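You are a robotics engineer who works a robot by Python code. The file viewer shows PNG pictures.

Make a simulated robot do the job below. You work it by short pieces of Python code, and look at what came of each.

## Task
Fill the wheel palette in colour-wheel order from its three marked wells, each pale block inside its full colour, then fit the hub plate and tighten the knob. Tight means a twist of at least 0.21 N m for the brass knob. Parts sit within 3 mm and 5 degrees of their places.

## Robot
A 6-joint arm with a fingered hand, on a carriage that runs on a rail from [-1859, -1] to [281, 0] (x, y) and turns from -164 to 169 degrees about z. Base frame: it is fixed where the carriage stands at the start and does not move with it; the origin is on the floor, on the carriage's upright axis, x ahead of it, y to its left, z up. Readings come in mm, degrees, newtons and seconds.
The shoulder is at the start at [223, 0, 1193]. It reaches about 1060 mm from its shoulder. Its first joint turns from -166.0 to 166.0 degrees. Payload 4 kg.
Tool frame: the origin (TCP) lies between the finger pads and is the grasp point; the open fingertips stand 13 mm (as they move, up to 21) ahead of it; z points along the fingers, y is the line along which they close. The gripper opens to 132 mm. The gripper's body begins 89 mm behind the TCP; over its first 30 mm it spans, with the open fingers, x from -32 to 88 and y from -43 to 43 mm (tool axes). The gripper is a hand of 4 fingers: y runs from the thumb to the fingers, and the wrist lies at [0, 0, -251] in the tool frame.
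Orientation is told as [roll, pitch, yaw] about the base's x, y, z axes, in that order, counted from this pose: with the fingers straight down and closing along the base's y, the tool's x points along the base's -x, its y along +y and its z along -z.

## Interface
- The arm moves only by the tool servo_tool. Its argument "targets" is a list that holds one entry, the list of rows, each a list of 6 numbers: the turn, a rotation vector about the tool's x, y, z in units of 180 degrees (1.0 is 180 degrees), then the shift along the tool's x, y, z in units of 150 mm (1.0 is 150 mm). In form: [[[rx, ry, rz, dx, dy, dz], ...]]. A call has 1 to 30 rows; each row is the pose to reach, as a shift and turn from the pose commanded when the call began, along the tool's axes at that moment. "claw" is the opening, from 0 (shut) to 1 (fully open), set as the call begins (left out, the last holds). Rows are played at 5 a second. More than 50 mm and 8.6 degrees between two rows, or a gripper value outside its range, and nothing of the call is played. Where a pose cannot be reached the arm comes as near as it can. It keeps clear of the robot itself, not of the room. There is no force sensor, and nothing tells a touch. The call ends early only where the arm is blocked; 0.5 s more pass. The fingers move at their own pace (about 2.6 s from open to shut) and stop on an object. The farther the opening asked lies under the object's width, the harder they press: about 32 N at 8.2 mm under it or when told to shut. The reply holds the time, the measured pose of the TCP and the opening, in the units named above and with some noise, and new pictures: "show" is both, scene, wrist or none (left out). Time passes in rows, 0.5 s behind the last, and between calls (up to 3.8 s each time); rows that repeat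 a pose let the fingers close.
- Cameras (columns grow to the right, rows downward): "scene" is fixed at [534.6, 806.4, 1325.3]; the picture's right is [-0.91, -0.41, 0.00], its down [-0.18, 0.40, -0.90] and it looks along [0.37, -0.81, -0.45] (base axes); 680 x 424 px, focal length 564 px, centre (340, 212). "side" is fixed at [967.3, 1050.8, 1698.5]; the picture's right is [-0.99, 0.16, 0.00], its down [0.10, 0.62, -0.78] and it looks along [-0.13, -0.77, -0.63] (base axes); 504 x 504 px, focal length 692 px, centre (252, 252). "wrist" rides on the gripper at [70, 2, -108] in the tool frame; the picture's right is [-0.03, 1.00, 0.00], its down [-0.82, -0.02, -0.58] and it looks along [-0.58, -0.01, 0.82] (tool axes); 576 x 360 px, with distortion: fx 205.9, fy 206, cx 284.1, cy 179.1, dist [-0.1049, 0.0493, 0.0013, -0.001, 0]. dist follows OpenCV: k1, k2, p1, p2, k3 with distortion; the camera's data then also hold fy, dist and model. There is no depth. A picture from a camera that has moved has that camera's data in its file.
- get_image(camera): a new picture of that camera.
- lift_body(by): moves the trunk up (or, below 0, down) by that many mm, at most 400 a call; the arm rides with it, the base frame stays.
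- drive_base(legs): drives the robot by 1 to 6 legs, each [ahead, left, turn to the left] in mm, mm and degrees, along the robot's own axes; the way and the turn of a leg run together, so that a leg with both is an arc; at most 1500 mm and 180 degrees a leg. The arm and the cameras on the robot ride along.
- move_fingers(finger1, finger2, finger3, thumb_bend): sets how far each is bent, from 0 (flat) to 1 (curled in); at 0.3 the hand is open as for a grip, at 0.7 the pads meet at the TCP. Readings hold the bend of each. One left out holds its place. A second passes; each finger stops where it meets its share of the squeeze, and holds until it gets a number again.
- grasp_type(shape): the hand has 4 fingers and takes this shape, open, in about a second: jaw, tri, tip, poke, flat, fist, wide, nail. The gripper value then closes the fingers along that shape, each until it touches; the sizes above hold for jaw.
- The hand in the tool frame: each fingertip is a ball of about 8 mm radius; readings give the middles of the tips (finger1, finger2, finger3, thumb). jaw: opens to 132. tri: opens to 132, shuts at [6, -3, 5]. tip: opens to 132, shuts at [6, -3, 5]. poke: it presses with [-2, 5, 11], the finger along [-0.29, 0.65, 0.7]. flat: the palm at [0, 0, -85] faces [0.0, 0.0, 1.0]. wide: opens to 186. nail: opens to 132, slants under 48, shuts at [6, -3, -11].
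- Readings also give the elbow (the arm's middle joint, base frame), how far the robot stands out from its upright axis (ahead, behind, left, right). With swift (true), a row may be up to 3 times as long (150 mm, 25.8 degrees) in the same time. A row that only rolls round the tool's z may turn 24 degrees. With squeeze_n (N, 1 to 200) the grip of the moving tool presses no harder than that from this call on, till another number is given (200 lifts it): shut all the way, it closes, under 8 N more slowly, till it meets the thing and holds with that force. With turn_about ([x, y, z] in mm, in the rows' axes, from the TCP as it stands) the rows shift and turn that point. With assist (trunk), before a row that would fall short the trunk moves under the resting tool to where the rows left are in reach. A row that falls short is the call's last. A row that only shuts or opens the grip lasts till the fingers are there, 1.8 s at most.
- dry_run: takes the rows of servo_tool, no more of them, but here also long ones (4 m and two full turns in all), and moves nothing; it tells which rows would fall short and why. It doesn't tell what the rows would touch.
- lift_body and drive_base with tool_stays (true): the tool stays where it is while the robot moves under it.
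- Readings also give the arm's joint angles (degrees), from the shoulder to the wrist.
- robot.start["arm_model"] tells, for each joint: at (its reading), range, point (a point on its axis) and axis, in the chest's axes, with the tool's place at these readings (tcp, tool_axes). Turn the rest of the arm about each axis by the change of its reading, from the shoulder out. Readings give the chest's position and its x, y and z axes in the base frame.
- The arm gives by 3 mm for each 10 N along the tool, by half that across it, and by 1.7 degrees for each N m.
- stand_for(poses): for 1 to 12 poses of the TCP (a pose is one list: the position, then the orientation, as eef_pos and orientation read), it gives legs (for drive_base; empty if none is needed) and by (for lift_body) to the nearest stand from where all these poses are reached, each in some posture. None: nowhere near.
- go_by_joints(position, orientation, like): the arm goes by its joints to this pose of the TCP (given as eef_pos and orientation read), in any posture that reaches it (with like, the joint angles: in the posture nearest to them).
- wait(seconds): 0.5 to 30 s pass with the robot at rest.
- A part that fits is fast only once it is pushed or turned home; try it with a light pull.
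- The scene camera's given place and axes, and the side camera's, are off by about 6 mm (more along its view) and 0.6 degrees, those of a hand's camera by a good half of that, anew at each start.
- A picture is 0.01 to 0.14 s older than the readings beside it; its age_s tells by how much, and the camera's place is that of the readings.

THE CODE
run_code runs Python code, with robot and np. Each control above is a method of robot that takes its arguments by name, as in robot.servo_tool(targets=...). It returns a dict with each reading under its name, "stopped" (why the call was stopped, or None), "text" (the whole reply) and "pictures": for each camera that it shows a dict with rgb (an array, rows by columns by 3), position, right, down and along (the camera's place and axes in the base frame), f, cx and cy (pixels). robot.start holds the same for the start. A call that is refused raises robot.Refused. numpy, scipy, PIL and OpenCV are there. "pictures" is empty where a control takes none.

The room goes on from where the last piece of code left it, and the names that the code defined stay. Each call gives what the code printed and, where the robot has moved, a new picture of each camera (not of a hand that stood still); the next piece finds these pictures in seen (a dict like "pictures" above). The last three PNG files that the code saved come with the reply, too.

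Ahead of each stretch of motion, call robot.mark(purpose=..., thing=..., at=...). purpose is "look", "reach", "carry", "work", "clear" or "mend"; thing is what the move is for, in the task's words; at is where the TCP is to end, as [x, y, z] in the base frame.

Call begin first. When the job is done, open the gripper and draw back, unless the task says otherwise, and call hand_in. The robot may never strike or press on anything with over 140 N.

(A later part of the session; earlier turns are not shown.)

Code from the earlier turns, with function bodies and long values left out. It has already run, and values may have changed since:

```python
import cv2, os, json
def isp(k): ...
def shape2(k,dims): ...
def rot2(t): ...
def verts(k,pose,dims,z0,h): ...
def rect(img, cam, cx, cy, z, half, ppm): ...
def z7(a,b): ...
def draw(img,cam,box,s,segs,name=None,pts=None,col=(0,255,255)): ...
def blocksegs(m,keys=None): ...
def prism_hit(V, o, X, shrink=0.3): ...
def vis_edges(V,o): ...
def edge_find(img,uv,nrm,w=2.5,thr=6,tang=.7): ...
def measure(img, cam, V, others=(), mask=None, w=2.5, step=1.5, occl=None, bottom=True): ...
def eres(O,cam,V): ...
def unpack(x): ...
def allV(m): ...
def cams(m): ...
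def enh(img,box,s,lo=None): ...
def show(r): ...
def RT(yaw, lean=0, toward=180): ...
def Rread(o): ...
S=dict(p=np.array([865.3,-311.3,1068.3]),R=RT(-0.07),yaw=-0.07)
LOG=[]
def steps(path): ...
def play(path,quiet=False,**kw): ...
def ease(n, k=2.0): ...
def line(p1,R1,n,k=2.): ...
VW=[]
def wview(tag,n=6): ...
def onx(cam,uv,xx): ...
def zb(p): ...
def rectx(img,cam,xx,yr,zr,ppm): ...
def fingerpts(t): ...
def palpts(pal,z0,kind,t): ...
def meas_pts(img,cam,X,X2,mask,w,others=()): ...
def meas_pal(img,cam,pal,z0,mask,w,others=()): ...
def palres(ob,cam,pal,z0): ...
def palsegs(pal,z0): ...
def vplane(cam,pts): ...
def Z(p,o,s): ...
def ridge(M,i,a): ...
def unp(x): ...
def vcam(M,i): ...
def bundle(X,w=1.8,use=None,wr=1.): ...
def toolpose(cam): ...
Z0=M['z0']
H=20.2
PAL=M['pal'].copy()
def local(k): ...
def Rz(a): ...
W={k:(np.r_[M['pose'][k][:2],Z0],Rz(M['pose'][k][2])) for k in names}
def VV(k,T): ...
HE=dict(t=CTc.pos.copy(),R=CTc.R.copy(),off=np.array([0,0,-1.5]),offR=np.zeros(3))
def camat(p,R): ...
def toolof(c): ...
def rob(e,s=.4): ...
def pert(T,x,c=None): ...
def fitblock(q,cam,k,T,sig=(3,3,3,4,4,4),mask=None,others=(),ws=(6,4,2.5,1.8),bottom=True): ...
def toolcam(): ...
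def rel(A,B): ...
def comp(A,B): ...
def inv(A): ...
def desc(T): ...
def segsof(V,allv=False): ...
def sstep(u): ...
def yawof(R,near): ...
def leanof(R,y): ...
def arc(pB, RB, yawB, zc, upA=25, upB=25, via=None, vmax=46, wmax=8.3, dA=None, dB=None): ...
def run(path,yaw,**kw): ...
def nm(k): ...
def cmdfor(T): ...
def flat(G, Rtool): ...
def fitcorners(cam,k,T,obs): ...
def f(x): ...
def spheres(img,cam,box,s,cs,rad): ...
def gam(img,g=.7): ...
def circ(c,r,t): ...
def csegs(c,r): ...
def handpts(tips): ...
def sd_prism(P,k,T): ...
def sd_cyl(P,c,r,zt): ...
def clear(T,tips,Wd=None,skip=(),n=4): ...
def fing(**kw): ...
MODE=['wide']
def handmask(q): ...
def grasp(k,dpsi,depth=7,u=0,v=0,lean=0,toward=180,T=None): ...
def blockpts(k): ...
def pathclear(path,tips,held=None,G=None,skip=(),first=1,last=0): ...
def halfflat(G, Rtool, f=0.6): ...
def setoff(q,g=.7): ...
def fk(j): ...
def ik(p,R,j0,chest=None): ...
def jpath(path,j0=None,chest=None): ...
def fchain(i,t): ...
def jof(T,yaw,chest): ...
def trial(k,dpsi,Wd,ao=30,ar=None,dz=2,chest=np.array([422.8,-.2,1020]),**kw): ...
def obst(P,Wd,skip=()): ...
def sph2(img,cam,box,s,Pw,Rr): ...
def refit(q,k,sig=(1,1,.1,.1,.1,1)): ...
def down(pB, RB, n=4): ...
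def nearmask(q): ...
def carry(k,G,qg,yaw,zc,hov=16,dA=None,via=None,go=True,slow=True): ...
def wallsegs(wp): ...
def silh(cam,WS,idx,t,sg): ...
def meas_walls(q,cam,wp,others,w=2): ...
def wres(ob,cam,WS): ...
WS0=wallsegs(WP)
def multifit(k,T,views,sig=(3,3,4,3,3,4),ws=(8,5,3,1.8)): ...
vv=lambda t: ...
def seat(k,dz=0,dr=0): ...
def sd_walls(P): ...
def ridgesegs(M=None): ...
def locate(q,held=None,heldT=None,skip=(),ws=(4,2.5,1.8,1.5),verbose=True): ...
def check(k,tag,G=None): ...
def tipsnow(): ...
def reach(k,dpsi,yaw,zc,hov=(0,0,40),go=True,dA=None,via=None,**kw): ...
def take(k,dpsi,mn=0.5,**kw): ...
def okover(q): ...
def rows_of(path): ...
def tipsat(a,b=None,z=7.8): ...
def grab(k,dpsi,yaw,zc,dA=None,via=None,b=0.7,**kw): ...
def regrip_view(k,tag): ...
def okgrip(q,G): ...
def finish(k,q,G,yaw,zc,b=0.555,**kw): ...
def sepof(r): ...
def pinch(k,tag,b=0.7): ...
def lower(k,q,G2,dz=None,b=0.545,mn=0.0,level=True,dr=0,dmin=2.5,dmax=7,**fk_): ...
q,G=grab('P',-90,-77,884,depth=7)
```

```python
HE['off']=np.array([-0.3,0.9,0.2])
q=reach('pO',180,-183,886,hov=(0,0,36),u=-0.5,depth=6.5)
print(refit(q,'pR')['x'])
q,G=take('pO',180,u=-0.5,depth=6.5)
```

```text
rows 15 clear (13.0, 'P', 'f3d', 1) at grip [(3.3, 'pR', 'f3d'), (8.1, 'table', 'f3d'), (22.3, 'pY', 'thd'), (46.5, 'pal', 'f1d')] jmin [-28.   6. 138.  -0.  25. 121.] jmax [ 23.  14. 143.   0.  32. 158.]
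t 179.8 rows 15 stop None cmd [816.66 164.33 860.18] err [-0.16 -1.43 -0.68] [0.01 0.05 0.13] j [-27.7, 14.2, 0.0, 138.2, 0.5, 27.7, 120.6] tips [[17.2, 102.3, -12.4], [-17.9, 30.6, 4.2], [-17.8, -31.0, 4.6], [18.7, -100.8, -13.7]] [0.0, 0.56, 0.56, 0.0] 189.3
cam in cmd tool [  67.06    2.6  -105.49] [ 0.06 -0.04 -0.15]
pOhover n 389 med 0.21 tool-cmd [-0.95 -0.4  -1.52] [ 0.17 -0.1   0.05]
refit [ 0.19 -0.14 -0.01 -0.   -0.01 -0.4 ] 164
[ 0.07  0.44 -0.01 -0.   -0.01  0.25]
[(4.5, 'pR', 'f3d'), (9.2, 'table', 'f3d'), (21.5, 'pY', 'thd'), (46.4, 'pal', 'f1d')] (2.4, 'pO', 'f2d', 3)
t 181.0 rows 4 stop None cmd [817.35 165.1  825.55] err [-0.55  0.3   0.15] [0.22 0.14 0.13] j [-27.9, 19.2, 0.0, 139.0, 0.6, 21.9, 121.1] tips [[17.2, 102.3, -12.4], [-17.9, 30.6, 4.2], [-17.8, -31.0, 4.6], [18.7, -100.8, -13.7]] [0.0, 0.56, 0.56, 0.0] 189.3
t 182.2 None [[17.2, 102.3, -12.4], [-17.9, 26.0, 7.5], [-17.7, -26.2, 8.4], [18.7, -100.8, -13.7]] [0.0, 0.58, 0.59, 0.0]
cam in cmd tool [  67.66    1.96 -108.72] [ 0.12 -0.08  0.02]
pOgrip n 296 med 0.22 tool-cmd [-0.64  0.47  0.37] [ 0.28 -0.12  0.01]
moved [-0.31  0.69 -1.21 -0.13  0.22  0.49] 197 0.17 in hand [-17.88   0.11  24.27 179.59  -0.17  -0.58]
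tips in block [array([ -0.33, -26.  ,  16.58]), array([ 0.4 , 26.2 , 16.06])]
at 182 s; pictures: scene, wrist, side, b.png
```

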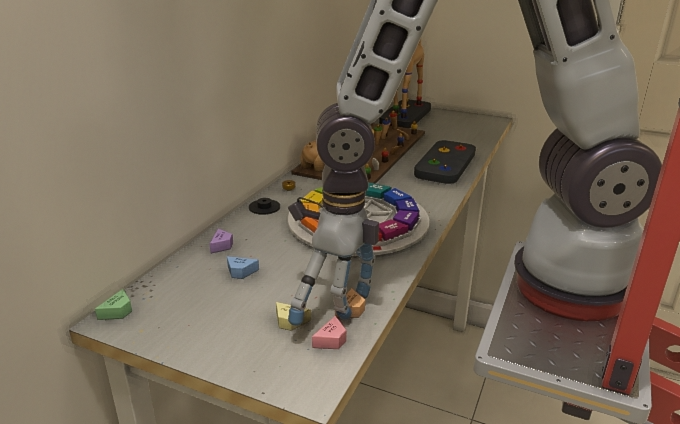

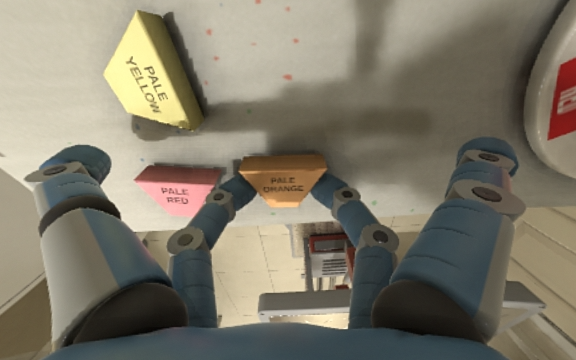

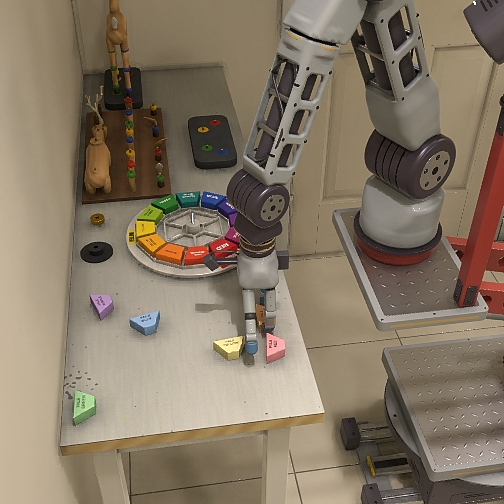

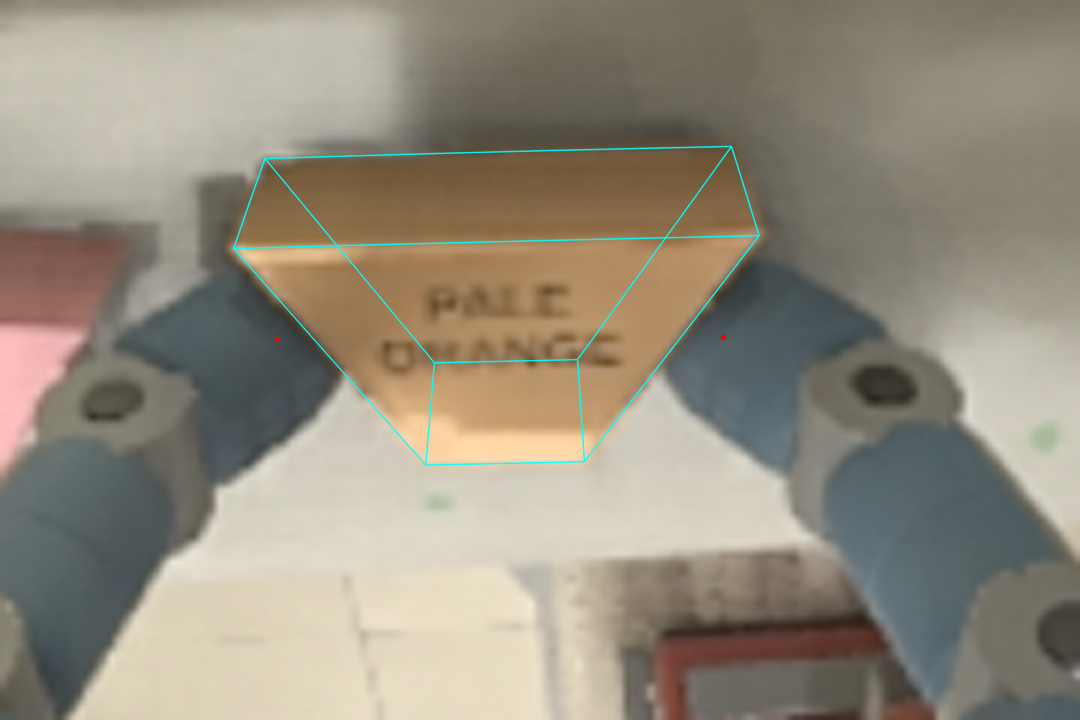

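```python
robot.mark(purpose='carry',thing=nm('pO'),at=[float(v) for v in seat('pO',15)[0]])
qg=q
r=run([(S['p']+[0,0,2],S['R']),(S['p']+[0,0,5],S['R'])],S['yaw'])
q=wview('pOlift',3); q['mask']=handmask(q)
G1,inf=fitblock(q,toolcam(),'pO',G,sig=(3,3,2,2,2,4),ws=(6,4,2.5,1.8),mask=nearmask(q)); print('slip',inf['x'],inf['n'],round(inf['med'],2))
print('tips in block',[inv(G1)[0]+G1[1].T@np.array(t) for t in q['read']['fingertips'][1:3]])
draw(gam(q['img']),toolcam(),(200,130,380,250),6,segsof(VV('pO',G),True),'b.png',pts=np.array(q['read']['fingertips']));
```

```text
t 183.1 rows 2 stop None cmd [817.35 165.1  830.55] err [-1.05 -0.4  -0.45] [0.22 0.14 0.13] j [-27.9, 18.5, 0.0, 139.0, 0.6, 22.6, 121.2] tips [[17.2, 102.3, -12.4], [-17.7, 22.1, 8.0], [-17.8, -22.0, 8.9], [18.7, -100.8, -13.7]] [0.0, 0.61, 0.61, 0.0] 189.3
cam in cmd tool [  68.22    1.32 -106.72] [ 0.23 -0.03 -0.08]
slip [-0.1   0.82  1.14  0.36  0.84  0.19] 110 0.14
tips in block [array([ -0.05, -22.93,  15.12]), array([ 0.46, 21.17, 14.26])]
at 183 s; pictures: scene, wrist, side, b.png
```

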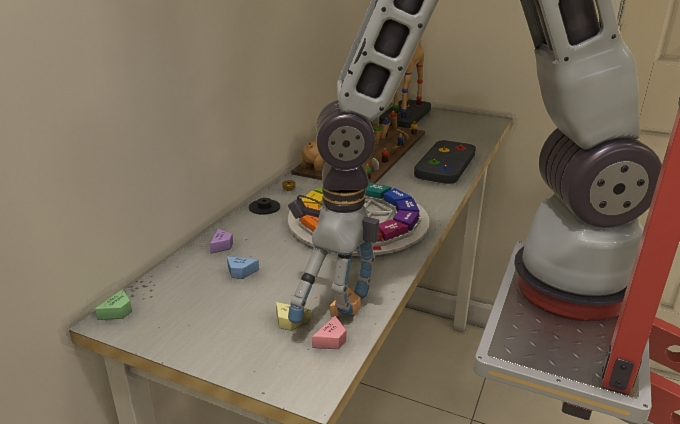

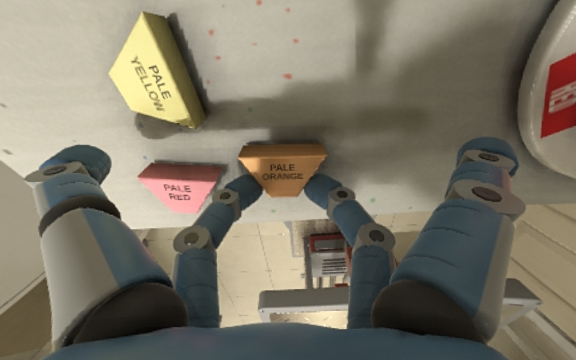

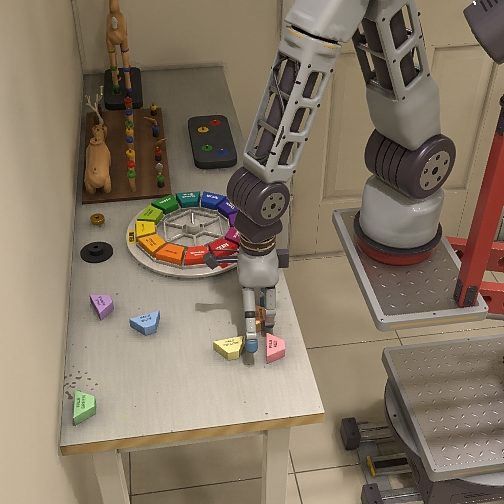

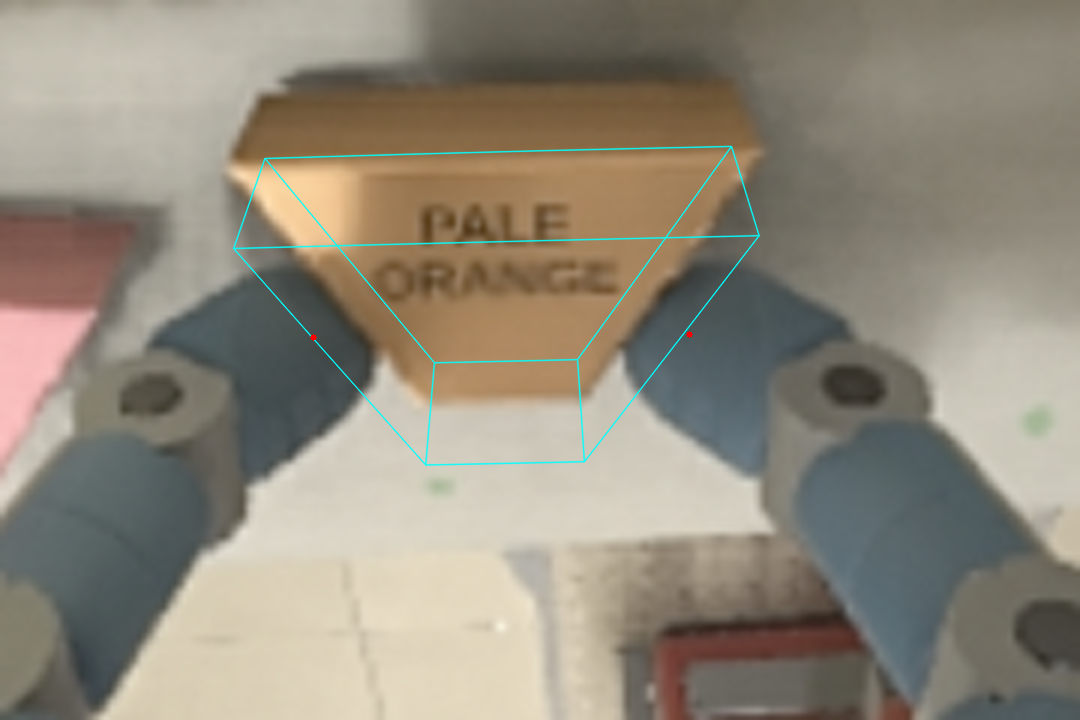

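```python
robot.mark(purpose='mend',thing=nm('pO'),at=[float(v) for v in S['p']])
r=fing(finger2=0.575,finger3=0.575)
q=wview('pOdown',3); q['mask']=handmask(q); c=locate(q,skip=['pO'])
best=None
for du in (5,8,11,14):
    T0=(W['pO'][0]+W['pO'][1]@[du,0,0],W['pO'][1]); T,inf=fitblock(q,c,'pO',T0,sig=(4,3,.2,.3,.3,4),ws=(4,2.5,1.8),mask=nearmask(q)); print(du,inf['x'],inf['n'],round(inf['med'],2))
    if best is None or inf['n']/(inf['med']+.1)>best[0]: best=(inf['n']/(inf['med']+.1),T)
W['pO']=flat(best[1],np.eye(3)); W['pO'][0][2]=Z0; print(desc(W['pO']))
draw(gam(q['img']),c,(200,110,380,230),6,segsof(VV('pO',W['pO']),True),'b.png',pts=[q['tool'][0]+q['tool'][1]@np.array(t) for t in tipsnow()]);
```

```text
t 184.5 None [[17.2, 102.3, -12.4], [-17.5, 29.0, 4.3], [-18.1, -29.6, 6.4], [18.7, -100.8, -13.7]] [0.0, 0.57, 0.57, 0.0]
cam in cmd tool [  68.22    1.32 -106.72] [ 0.22 -0.05 -0.07]
pOdown n 287 med 0.18 tool-cmd [-0.66  0.51 -0.94] [ 0.28 -0.11 -0.01]
5 [ 3.2   0.72 -0.04  0.02  0.14  0.41] 192 0.12
8 [ 0.2   0.72 -0.04  0.02  0.14  0.41] 192 0.12
11 [-2.79  0.72 -0.04  0.02  0.14  0.41] 192 0.12
14 [-0.   -2.46  0.01 -0.04  0.22 -0.97] 116 0.34
[807.41 166.29 802.88   0.     0.    -3.43]
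at 184 s; pictures: scene, wrist, side, b.png
```

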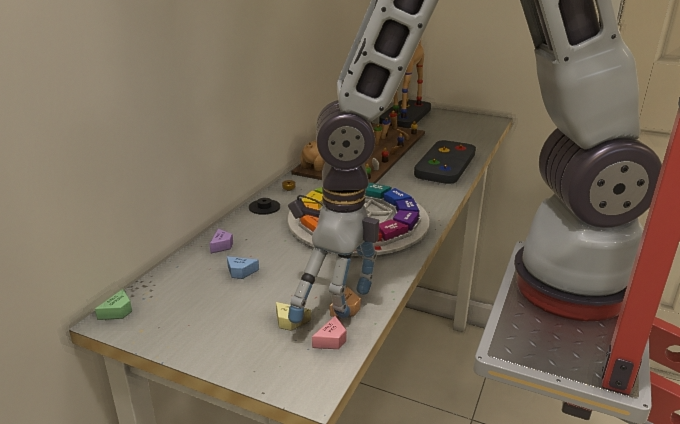

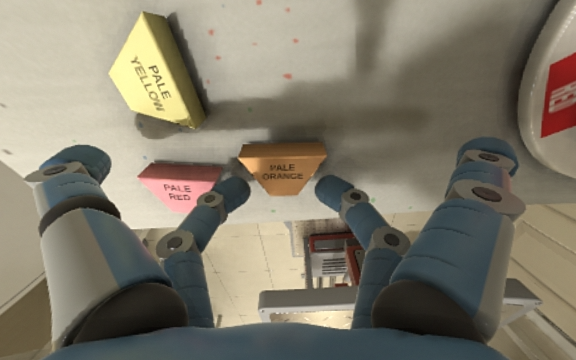

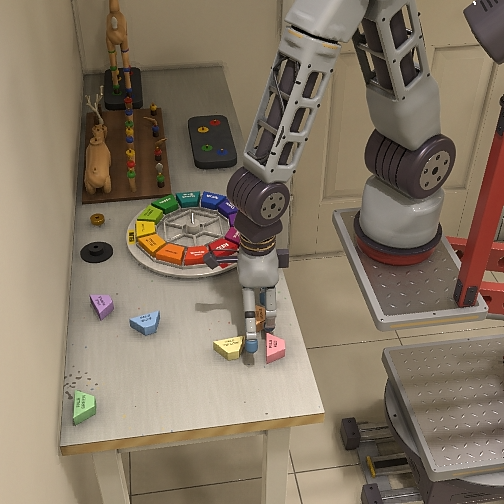

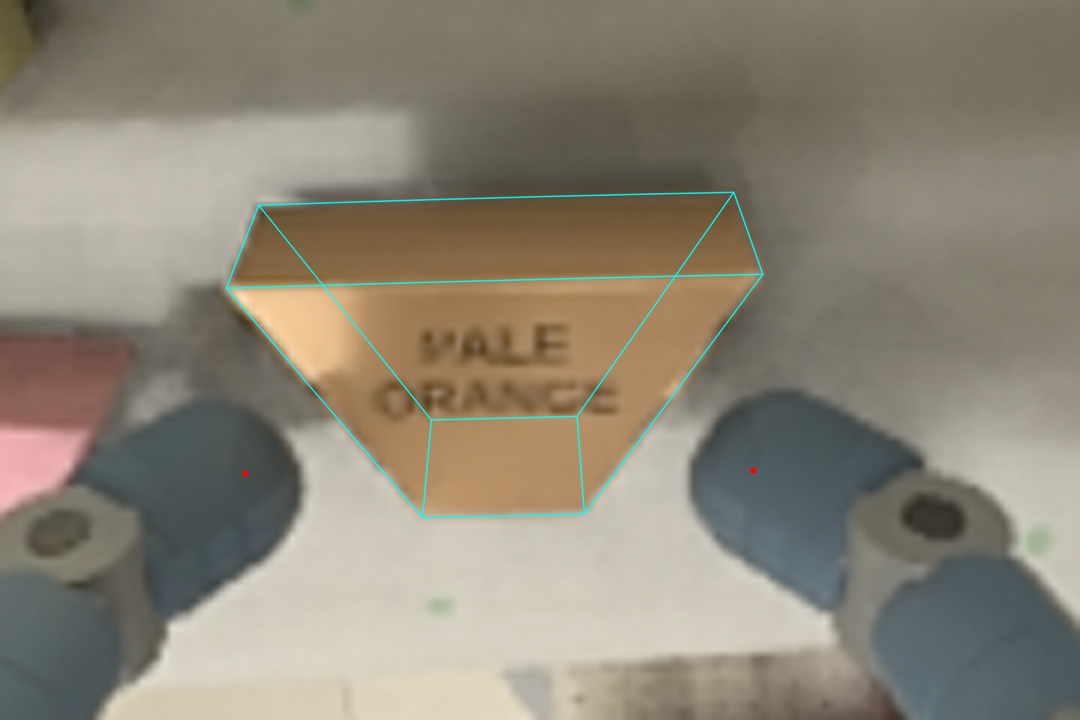

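```python
print(S)
print(HE)
for k in ['pO','pR','pY','pB','pP','pG']:
    print(k, W[k][0], np.degrees(np.arctan2(W[k][1][1,0],W[k][1][0,0])))
names=[n for n,v in globals().items() if callable(v) and getattr(v,'__module__',None) in (None,'__main__','builtins') and hasattr(v,'__code__')]
from PIL import Image
for c in ['scene','side','wrist']:
    r=robot.get_image(camera=c)
    Image.fromarray(r['pictures'][c]['rgb']).resize((r['pictures'][c]['rgb'].shape[1]*2,r['pictures'][c]['rgb'].shape[0]*2),Image.LANCZOS).save(f'/tmp/now_{c}.png')
print(r['text'])
```

```text
{'p': array([817.35, 165.1 , 830.55]), 'R': array([[ 1.  , -0.07, -0.  ],
       [-0.07, -1.  ,  0.  ],
       [-0.  ,  0.  , -1.  ]]), 'yaw': np.float64(-183.530200866064)}
{'t': array([  68.83,    2.37, -107.06]), 'R': array([[-0.02, -0.82, -0.57],
       [ 1.  , -0.02, -0.01],
       [-0.  , -0.57,  0.82]]), 'off': array([-0.82, -0.14, -1.17]), 'offR': array([ 0.  , -0.15,  0.1 ])}
pO [807.41 166.29 802.88] -3.4274673782752556
pR [796.58 243.39 802.88] -9.430161473092513
pY [872.63 233.01 802.88] -83.75337915636723
pB [1012.8   150.41  802.88] -75.2188527410901
pP [1090.87   87.54  802.88] 20.15341584314422
pG [1118.11  319.81  802.88] -0.22485020566285344
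up (img, box, s, name)
avg (cam, n=8)
mkcam (p)
tri (cs, uvs)
isp (k)
shape2 (k, dims)
rot2 (t)
verts (k, pose, dims, z0, h)
unpack (x)
res (x)
rect (img, cam, cx, cy, z, half, ppm)
z7 (a, b)
nm (k)
draw (img, cam, box, s, segs, name=None, pts=None, col=(0, 255, 255))
blocksegs (m, keys=None)
prism_hit (V, o, X, shrink=0.3)
vis_edges (V, o)
edge_find (img, uv, nrm, w=2.5, thr=6, tang=0.7)
measure (img, cam, V, others=(), mask=None, w=2.5, step=1.5, occl=None, bottom=True)
eres (O, cam, V)
allV (m)
cams (m)
enh (img, box, s, lo=None)
show (r)
RT (yaw, lean=0, toward=180)
Rread (o)
rows_of (path)
steps (path)
play (path, quiet=False, **kw)
ease (n, k=2.0)
line (p1, R1, n, k=2.0)
wview (tag, n=6)
onx (cam, uv, xx)
zb (p)
rectx (img, cam, xx, yr, zr, ppm)
handmask (q)
fingerpts (t)
palpts (pal, z0, kind, t)
meas_pts (img, cam, X, X2, mask, w, others=())
meas_pal (img, cam, pal, z0, mask, w, others=())
palres (ob, cam, pal, z0)
palsegs (pal, z0)
vplane (cam, pts)
Z (p, o, s)
ridge (M, i, a)
unp (x)
vcam (M, i)
bundle (X, w=1.8, use=None, wr=1.0)
ridgesegs (M=None)
toolpose (cam)
local (k)
Rz (a)
VV (k, T)
camat (p, R)
toolof (c)
rob (e, s=0.4)
locate (q, held=None, heldT=None, skip=(), ws=(4, 2.5, 1.8, 1.5), verbose=True)
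pert (T, x, c=None)
fitblock (q, cam, k, T, sig=(3, 3, 3, 4, 4, 4), mask=None, others=(), ws=(6, 4, 2.5, 1.8), bottom=True)
toolcam ()
rel (A, B)
comp (A, B)
inv (A)
desc (T)
segsof (V, allv=False)
sstep (u)
yawof (R, near)
leanof (R, y)
arc (pB, RB, yawB, zc, upA=25, upB=25, via=None, vmax=46, wmax=8.3, dA=None, dB=None)
seat (k, dz=0, dr=0)
cmdfor (T)
flat (G, Rtool)
fitcorners (cam, k, T, obs)
f (x)
spheres (img, cam, box, s, cs, rad)
gam (img, g=0.7)
circ (c, r, t)
csegs (c, r)
fchain (i, t)
handpts (tips)
sd_prism (P, k, T)
sd_cyl (P, c, r, zt)
sd_walls (P)
obst (P, Wd, skip=())
clear (T, tips, Wd=None, skip=(), n=4)
tipsat (a, b=None, z=7.8)
grasp (k, dpsi, depth=7, u=0, v=0, lean=0, toward=180, T=None)
trial (k, dpsi, Wd, ao=30, ar=None, dz=2, chest=array([ 422.8,   -0.2, 1020. ]), **kw)
fing (**kw)
fchain_jaw (i, t)
blockpts (k)
pathclear (path, tips, held=None, G=None, skip=(), first=1, last=0)
halfflat (G, Rtool, f=0.6)
setoff (q, g=0.7)
check (k, tag, G=None)
fk (j)
ik (p, R, j0, chest=None)
jpath (path, j0=None, chest=None)
fchain_wide (i, t)
jof (T, yaw, chest)
sph2 (img, cam, box, s, Pw, Rr)
refit (q, k, sig=(1, 1, 0.1, 0.1, 0.1, 1))
down (pB, RB, n=4)
pinch (k, tag, b=0.7)
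nearmask (q)
carry (k, G, qg, yaw, zc, hov=16, dA=None, via=None, go=True, slow=True)
lower (k, q, G2, dz=None, b=0.545, mn=0.0, level=True, dr=0, dmin=2.5, dmax=7, **fk_)
wallsegs (wp)
silh (cam, WS, idx, t, sg)
meas_walls (q, cam, wp, others, w=2)
wres (ob, cam, WS)
multifit (k, T, views, sig=(3, 3, 4, 3, 3, 4), ws=(8, 5, 3, 1.8))
vv (t)
tipsnow ()
reach (k, dpsi, yaw, zc, hov=(0, 0, 40), go=True, dA=None, via=None, **kw)
take (k, dpsi, mn=0.5, **kw)
okover (q)
grab (k, dpsi, yaw, zc, dA=None, via=None, b=0.7, **kw)
okgrip (q, G)
regrip_view (k, tag)
finish (k, q, G, yaw, zc, b=0.555, **kw)
sepof (r)
taken
at 184 s; pictures: now_scene.png, now_side.png, now_wrist.png
```

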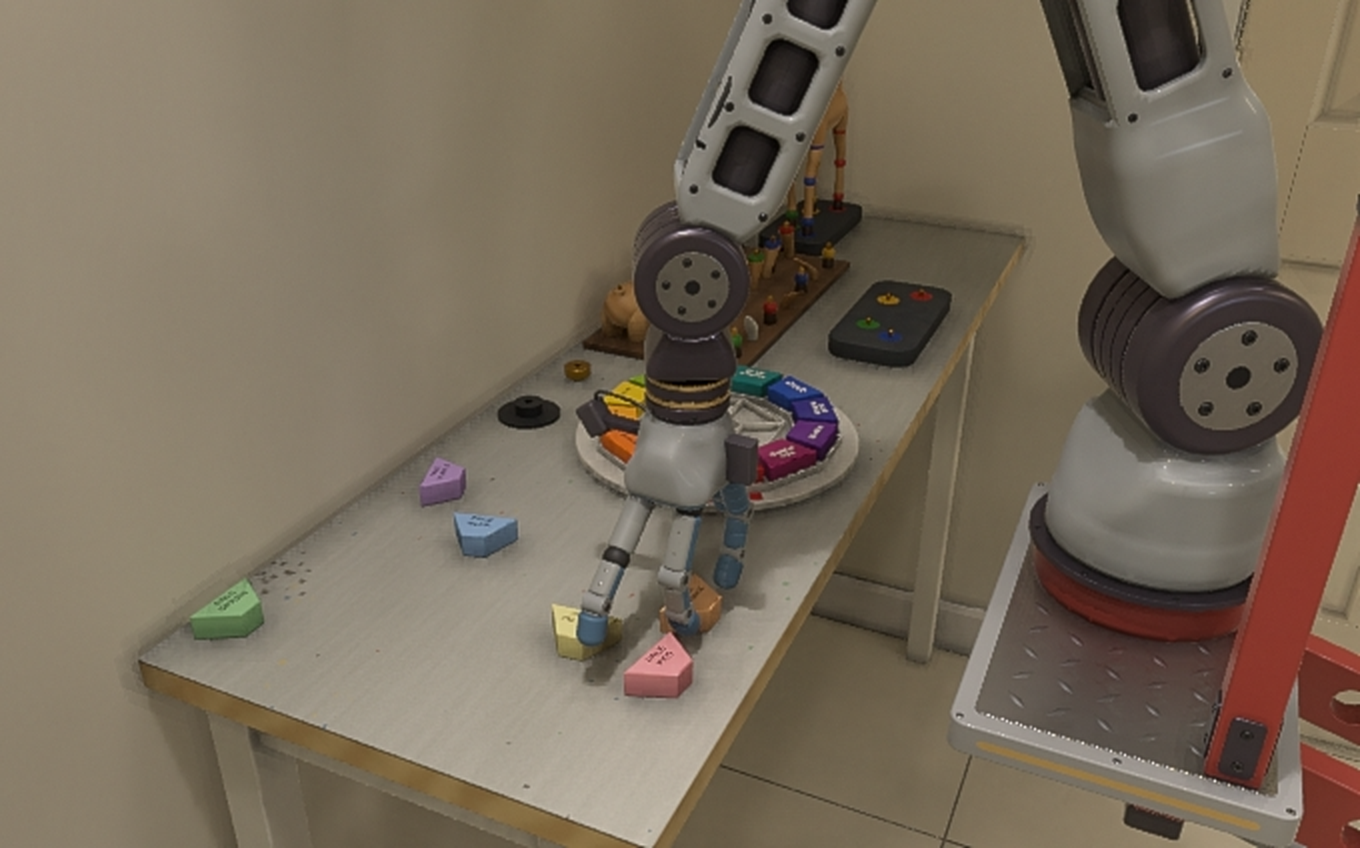

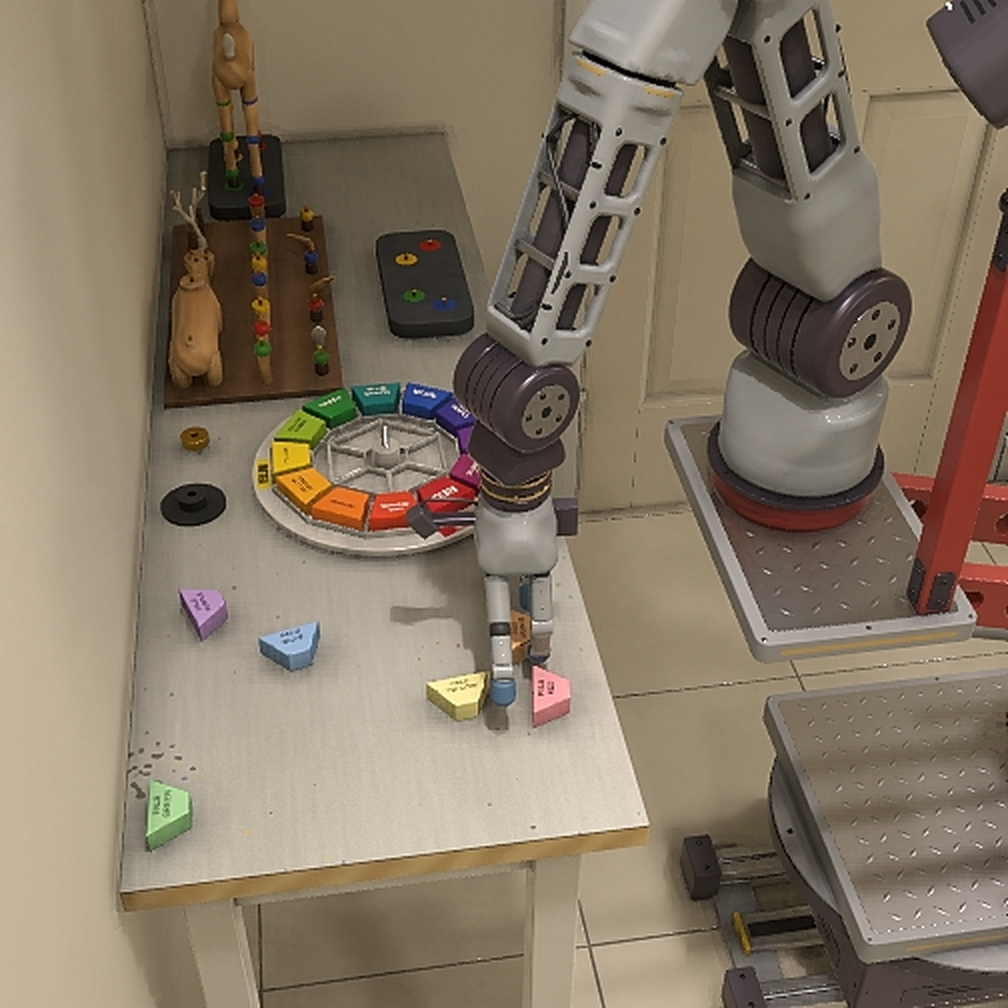

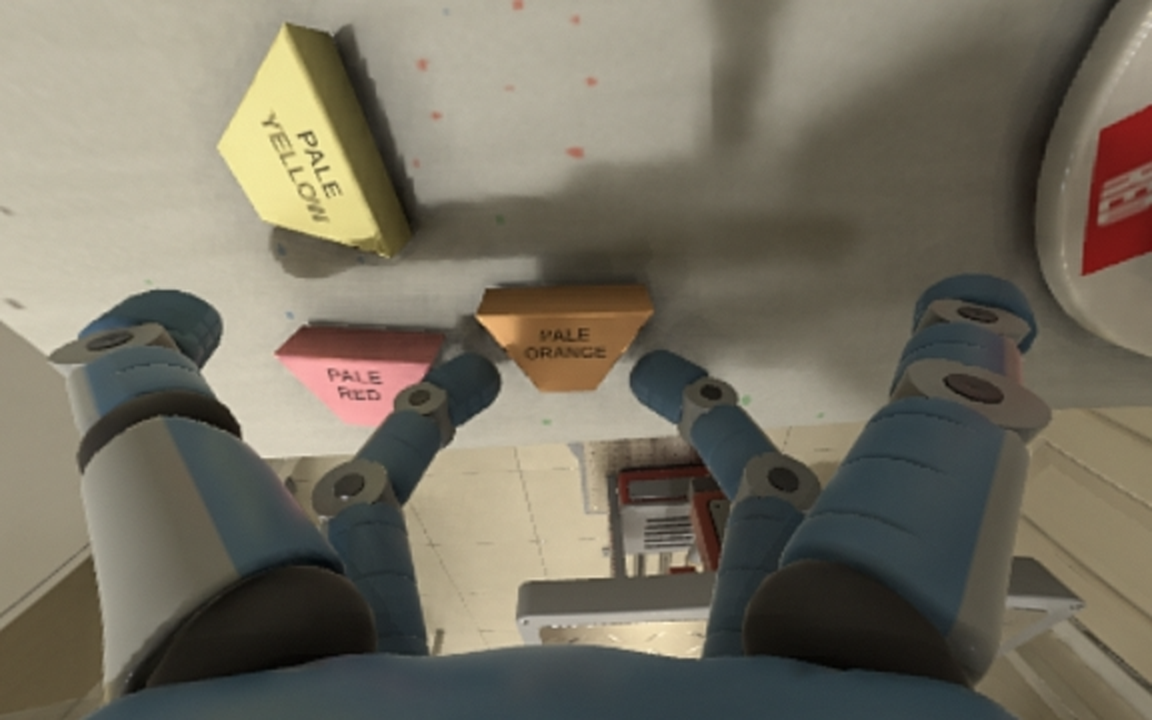

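```python
print([q['tag'] for q in VW])
for i,l in enumerate(LOG[:16]):
    o=l[2]; print(i,l[0],o.get('clock'),o.get('width'),o.get('fingertips'),o.get('bend'))
print(LOG[-1][2])
print(np.c_[WS0[0][:,:2]-PAL[:2],WS0[1][:,:2]-PAL[:2],WS0[0][:,2]-Z0,WS0[2]].round(1))
qq=[q for q in VW if q['tag'] in ('Pfree','RPfree','BPfree')]
q=VW[-6]
for q in VW[::-1]:
    if q['tag'].endswith('free'): break
print(q['tag'])
Image.fromarray(cv2.resize(gam(q['img']),None,fx=2.5,fy=2.5,interpolation=cv2.INTER_CUBIC)).save('a.png')
```

```text
['pal1', 'Yhover', 'Ygrip', 'Yover', 'Yover2', 'Ydown', 'Yfree', 'Bhover', 'Bhover2', 'Bgrip', 'Bgrip2', 'Bover', 'Bfree', 'Ghover', 'Ggrip', 'Gover', 'Gfree', 'BPhover', 'BPgrip', 'BPover', 'BPfree', 'RPhover', 'RPgrip', 'RPover', 'RPfree', 'BGgrip', 'BGgrip2', 'BGover', 'BGfree', 'ROhover', 'ROgrip', 'ROover', 'ROfree', 'YGhover', 'YGgrip', 'YGover', 'YGfree', 'YOgrip', 'YOover', 'YOfree', 'Ogrip', 'Oover', 'Ohover', 'Ogrip', 'Oover', 'Ofree', 'Rgrip', 'Rover', 'Rfree', 'Pgrip', 'Pover', 'Pfree', 'pOhover', 'pOgrip', 'pOlift', 'pOdown']
0 [880. -90. 950.] 5.9 54.1 [[18.7, 33.3, 5.8], [-17.9, 4.4, 2.9], [-18.5, -4.4, 3.0], [18.1, -35.1, 6.6]] [0.54, 0.72, 0.72, 0.54]
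1 [1018.37  250.42  868.  ] 9.0 51.7 [[18.7, 33.3, 5.8], [-18.0, 34.2, 4.8], [-17.7, -32.8, 5.5], [18.3, -33.9, 6.5]] [0.54, 0.54, 0.54, 0.54]
2 [1016.72  250.08  824.5 ] 10.2 51.7 [[18.7, 33.3, 5.8], [-18.0, 34.2, 4.8], [-17.7, -32.8, 5.5], [18.3, -33.9, 6.5]] [0.54, 0.54, 0.54, 0.54]
3 [1016.72  250.08  824.5 ] 11.4 32.5 [[18.0, 25.0, 5.4], [-18.0, 25.0, 4.7], [-17.7, -24.4, 5.6], [18.5, -23.4, 5.0]] [0.6, 0.6, 0.61, 0.6]
4 [1003.7  -109.19  853.22] 14.7 29.6 [[18.3, 21.8, 4.5], [-18.7, 15.2, 3.0], [-18.2, -12.5, 1.7], [18.9, -23.3, 4.7]] [0.62, 0.67, 0.69, 0.6]
5 [1011.33 -114.59  846.71] 15.8 30.5 [[18.4, 24.4, 5.3], [-18.0, 18.9, 3.6], [-18.2, -16.7, 2.9], [19.5, -22.6, 4.8]] [0.6, 0.64, 0.65, 0.6]
6 [1009.25 -114.87  836.83] 16.9 30.9 [[18.4, 23.9, 4.2], [-17.9, 18.5, 4.5], [-18.2, -16.7, 2.9], [19.5, -22.6, 4.8]] [0.61, 0.64, 0.65, 0.6]
7 [1009.25 -114.87  836.83] 18.4 50.1 [[18.6, 33.0, 6.2], [-17.9, 33.1, 5.0], [-18.5, -31.7, 5.2], [18.8, -33.0, 5.5]] [0.55, 0.55, 0.55, 0.55]
8 [923.04  90.9  863.38] 21.4 50.6 [[18.6, 33.0, 6.2], [-17.9, 33.1, 5.0], [-18.0, -33.1, 5.5], [18.8, -33.0, 5.5]] [0.55, 0.55, 0.55, 0.55]
9 [923.04  90.9  863.38] 23.8 187.8 [[17.9, 102.6, -13.3], [-18.0, 84.1, 0.2], [-18.8, -83.6, -0.4], [18.7, -100.8, -13.7]] [0.02, 0.2, 0.2, 0.0]
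10 [923.04  91.1  843.88] 25.2 187.9 [[17.9, 102.6, -13.3], [-17.9, 60.3, 9.6], [-18.2, -60.8, 10.1], [18.7, -100.8, -13.7]] [0.02, 0.37, 0.37, 0.0]
11 [923.86  91.64 822.47] 27.1 187.9 [[17.9, 102.6, -13.3], [-19.0, 52.1, 11.0], [-18.1, -53.7, 10.7], [18.7, -100.8, -13.7]] [0.02, 0.42, 0.42, 0.0]
12 [923.86  91.64 822.47] 28.4 187.9 [[17.9, 102.6, -13.3], [-18.4, 34.1, 11.9], [-18.0, -33.2, 12.4], [18.7, -100.8, -13.7]] [0.02, 0.53, 0.53, 0.0]
13 [923.86  91.64 828.47] 29.1 187.9 [[17.9, 102.6, -13.3], [-17.7, 25.2, 11.9], [-18.5, -25.1, 12.7], [18.7, -100.8, -13.7]] [0.02, 0.57, 0.57, 0.0]
14 [ 841.68 -183.58  854.09] 33.4 187.9 [[17.9, 102.6, -13.3], [-17.6, 24.3, 12.5], [-18.5, -25.1, 12.7], [18.7, -100.8, -13.7]] [0.02, 0.57, 0.58, 0.0]
15 [ 841.7  -184.18  840.99] 34.3 187.9 [[17.9, 102.6, -13.3], [-18.2, 26.2, 11.8], [-18.5, -25.1, 12.7], [18.7, -100.8, -13.7]] [0.02, 0.57, 0.58, 0.0]
{'stopped': None, 'text': 'clock: 184.5\neef_pos: [816.3, 164.7, 830.1]\norientation: [-0.2, -0.3, 176.2]\nwidth: 189.3\nshape: fingers\nbend: [0.0, 0.57, 0.57, 0.0]\nfingertips: [[17.2, 102.3, -12.4], [-17.5, 29.0, 4.3], [-18.1, -29.6, 6.4], [18.7, -100.8, -13.7]]\njoint angles: [-27.9, 18.5, 0.0, 139.0, 0.6, 22.6, 121.2]\nelbow: [657.0, 79.7, 1414.5]\ntrunk travel left (down, up): [-338.0, 290.0]\nrobot x, y, heading: [202.4, -1.5, -0.0]\nstands out: [711.0, 2289.0, 276.0, 238.0]\nchest position: [504.3, 0.0, 1023.5]\nchest axes: [[1.0, -0.0015, 0.0], [0.0015, 1.0, 0.0], [0.0, 0.0, 1.0]]', 'clock': 184.5, 'eef_pos': [816.3, 164.7, 830.1], 'orientation': [-0.2, -0.3, 176.2], 'width': 189.3, 'shape': 'fingers', 'bend': [0.0, 0.57, 0.57, 0.0], 'fingertips': [[17.2, 102.3, -12.4], [-17.5, 29.0, 4.3], [-18.1, -29.6, 6.4], [18.7, -100.8, -13.7]], 'joint angles': [-27.9, 18.5, 0.0, 139.0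, 0.6, 22.6, 121.2], 'elbow': [657.0, 79.7, 1414.5], 'trunk travel left (down, up)': [-338.0, 290.0], 'robot x, y, heading': [202.4, -1.5, -0.0], 'stands out': [711.0, 2289.0, 276.0, 238.0], 'chest position': [504.3, 0.0, 1023.5], 'chest axes': [[1.0, -0.0015, 0.0], [0.0015, 1.0, 0.0], [0.0, 0.0, 1.0]]}
[[  21.1   12.2   -0.    24.4   19.4    0.7]
 [  -0.    24.4  -21.1   12.1   19.4    0.7]
 [ -21.1   12.1  -21.1  -12.2   19.4    0.7]
 [ -21.1  -12.2    0.   -24.4   19.4    0.7]
 [   0.   -24.4   21.1  -12.1   19.4    0.7]
 [  21.1  -12.1   21.1   12.2   19.4    0.7]
 [  58.7   34.    -0.1   67.8   19.4    0.7]
 [  21.1   12.2   58.7   34.    18.9    1.5]
 [  -0.1   67.8  -58.8   33.8   19.4    0.7]
 [  -0.    24.4   -0.1   67.8   18.9    1.5]
 [ -58.8   33.8  -58.7  -34.    19.4    0.7]
 [ -21.1   12.1  -58.8   33.8   18.9    1.5]
 [ -58.7  -34.     0.1  -67.8   19.4    0.7]
 [ -21.1  -12.2  -58.7  -34.    18.9    1.5]
 [   0.1  -67.8   58.8  -33.8   19.4    0.7]
 [   0.   -24.4    0.1  -67.8   18.9    1.5]
 [  58.8  -33.8   58.7   34.    19.4    0.7]
 [  21.1  -12.1   58.8  -33.8   18.9    1.5]
 [  75.    20.2   54.8   55.    19.4    0.7]
 [  54.8   55.    20.    75.    19.4    0.7]
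 [  20.    75.   -20.2   75.    19.4    0.7]
 [ -20.2   75.   -55.    54.8   19.4    0.7]
 [ -55.    54.8  -75.    20.    19.4    0.7]
 [ -75.    20.   -75.   -20.2   19.4    0.7]
 [ -75.   -20.2  -54.8  -55.    19.4    0.7]
 [ -54.8  -55.   -20.   -75.    19.4    0.7]
 [ -20.   -75.    20.2  -75.    19.4    0.7]
 [  20.2  -75.    55.   -54.8   19.4    0.7]
 [  55.   -54.8   75.   -20.    19.4    0.7]
 [  75.   -20.    75.    20.2   19.4    0.7]
 [ 118.6   31.9   86.7   87.    19.4    0.7]
 [  75.    20.2  118.6   31.9   18.9    1.5]
 [  86.7   87.    31.6  118.7   19.4    0.7]
 [  54.8   55.    86.7   87.    18.9    1.5]
 [  31.6  118.7  -31.9  118.6   19.4    0.7]
 [  20.    75.    31.6  118.7   18.9    1.5]
 [ -31.9  118.6  -87.    86.7   19.4    0.7]
 [ -20.2   75.   -31.9  118.6   18.9    1.5]
 [ -87.    86.7 -118.7   31.6   19.4    0.7]
 [ -55.    54.8  -87.    86.7   18.9    1.5]
 [-118.7   31.6 -118.6  -31.9   19.4    0.7]
 [ -75.    20.  -118.7   31.6   18.9    1.5]
 [-118.6  -31.9  -86.7  -87.    19.4    0.7]
 [ -75.   -20.2 -118.6  -31.9   18.9    1.5]
 [ -86.7  -87.   -31.6 -118.7   19.4    0.7]
 [ -54.8  -55.   -86.7  -87.    18.9    1.5]
 [ -31.6 -118.7   31.9 -118.6   19.4    0.7]
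 [ -20.   -75.   -31.6 -118.7   18.9    1.5]
 [  31.9 -118.6   87.   -86.7   19.4    0.7]
 [  20.2  -75.    31.9 -118.6   18.9    1.5]
 [  87.   -86.7  118.7  -31.6   19.4    0.7]
 [  55.   -54.8   87.   -86.7   18.9    1.5]
 [ 118.7  -31.6  118.6   31.9   19.4    0.7]
 [  75.   -20.   118.7  -31.6   18.9    1.5]]
Pfree
at 184 s; pictures: a.png
```

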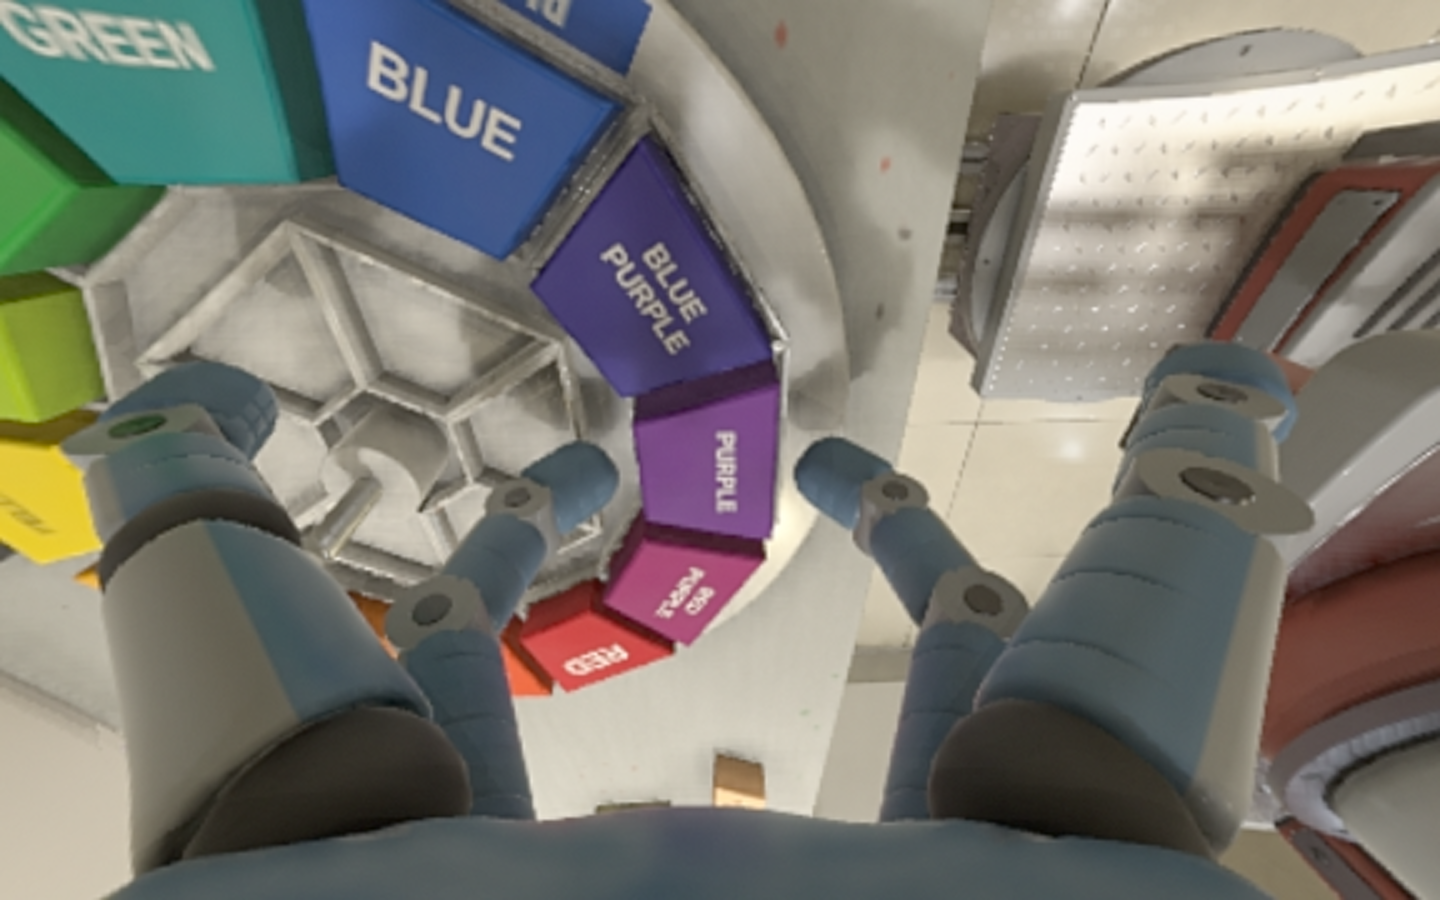

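```python
MODE[0]='jaw'
HE['off']=np.array([-0.5,0.6,-0.2])
def tips4(a,b=None,z=5.2):
    b=a if b is None else b   # a: camera-side pair (finger1/thumb), b: finger2/3
    return [[18.3,a,z],[-18,b,z],[-18,-b,z],[18.5,-a,z]]
def cage(k,dpsi,depth=6,u=4.9,lean=0,toward=180,T=None,v=0,pivot=0):
    # tool pose that puts the middle of the four tips at (u,v) of the block, tips `depth` under its top
    T=W[k] if T is None else T; th=desc(T)[5]; R=RT(th+dpsi,lean,toward)
    c=T[0]+T[1]@np.array([u,v,H-depth]); p=c-R@np.array([0,0,5.2])
    if pivot: p[2]-=(R@np.array([pivot,0,0]))[2]
    return (p,R)
Tg=cage('pO',-180,u=7); print(desc(Tg),clear(Tg,tips4(25),n=5))
pB_,RB_=cmdfor(Tg); pH=pB_+[0,0,31]
p0=S['p'].copy(); fr=[.3,.62,.82,.92,.97,1,1,1]
path=[(np.r_[p0[:2]+(pH-p0)[:2]*max(0,(s-.3)/.7),p0[2]+(pH-p0)[2]*s],RB_) for s in fr]
print([p.round(1) for p,_ in path])
robot.mark(purpose='mend',thing=nm('pO'),at=[float(v) for v in pB_])
r=run(path,yawof(RB_,S['yaw']),claw=0.25,squeeze_n=10)
print(r['shape'])
```

```text
[814.39 165.87 822.28 180.     0.    -3.43] [(-0.1, 'pO', 'f1d'), (6.5, 'table', 'f1d'), (7.6, 'pR', 'f3d'), (15.3, 'pY', 'thd'), (100.8, 'pal', 'f1m')]
[array([817.4, 165.1, 837.4]), array([816.2, 165.2, 844.8]), array([815.5, 165.2, 849.4]), array([815.2, 165.3, 851.6]), array([815. , 165.3, 852.8]), array([814.9, 165.3, 853.5]), array([814.9, 165.3, 853.5]), array([814.9, 165.3, 853.5])]
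t 186.6 rows 8 stop None cmd [814.89 165.27 853.48] err [-0.59  0.53 -0.18] [0.21 0.04 0.13] j [-28.2, 14.9, 0.0, 138.4, 0.5, 26.8, 121.1] tips [[18.5, 41.0, 5.0], [-17.6, 30.8, 5.7], [-17.9, -31.3, 5.2], [19.5, -36.4, 5.1]] [0.5, 0.56, 0.56, 0.53] 54.8
wide
at 187 s; pictures: scene, wrist, side
```

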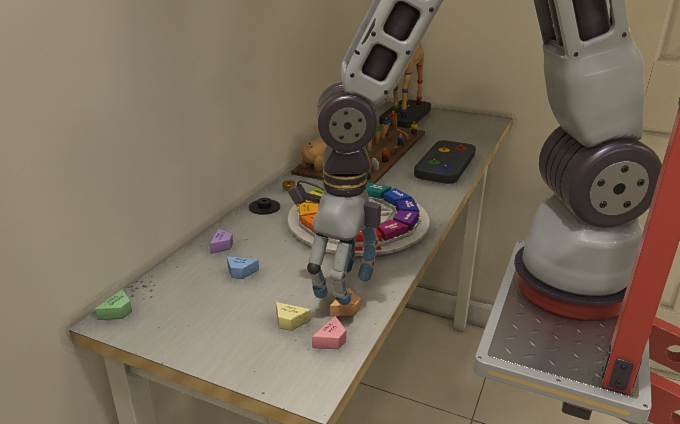

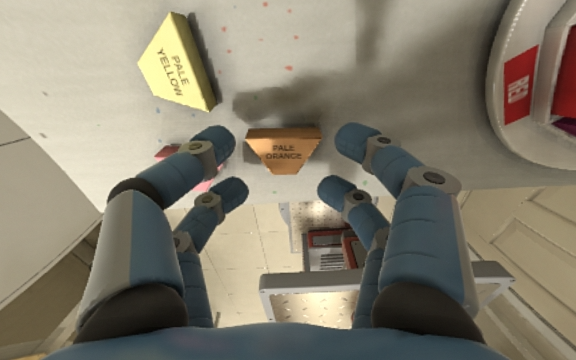

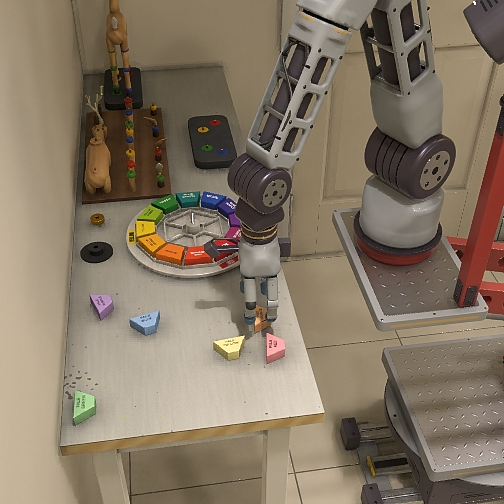

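```python
q=wview('pOhover2',4); q['mask']=handmask(q); print(q['read']['fingertips'])
c=locate(q,skip=['pO']); inf=refit(q,'pO'); print(inf); print(desc(W['pO']))
img=gam(q['img']).copy(); img[q['mask']]=(img[q['mask']]*.6).astype(np.uint8)
draw(img,c,(120,0,440,240),4,segsof(VV('pO',W['pO']),True)+segsof(VV('pY',W['pY']),True),'a.png')
```

```text
cam in cmd tool [  69.5    0.8 -108.8] [ 0.2  -0.09 -0.11]
[[18.5, 41.0, 5.0], [-17.6, 30.8, 5.7], [-17.9, -31.3, 5.2], [19.5, -36.4, 5.1]]
pOhover2 n 199 med 0.19 tool-cmd [-0.22  1.22  0.1 ] [ 0.25 -0.21  0.1 ]
{'x': array([-0.15,  0.06, -0.03, -0.  , -0.03, -0.37]), 'n': 175, 'med': np.float64(0.19083880780079918), 'sd': array([0.09, 0.13, 0.1 , 0.1 , 0.1 , 0.3 ])}
[807.26 166.35 802.88   0.     0.    -3.8 ]
at 187 s; pictures: a.png
```

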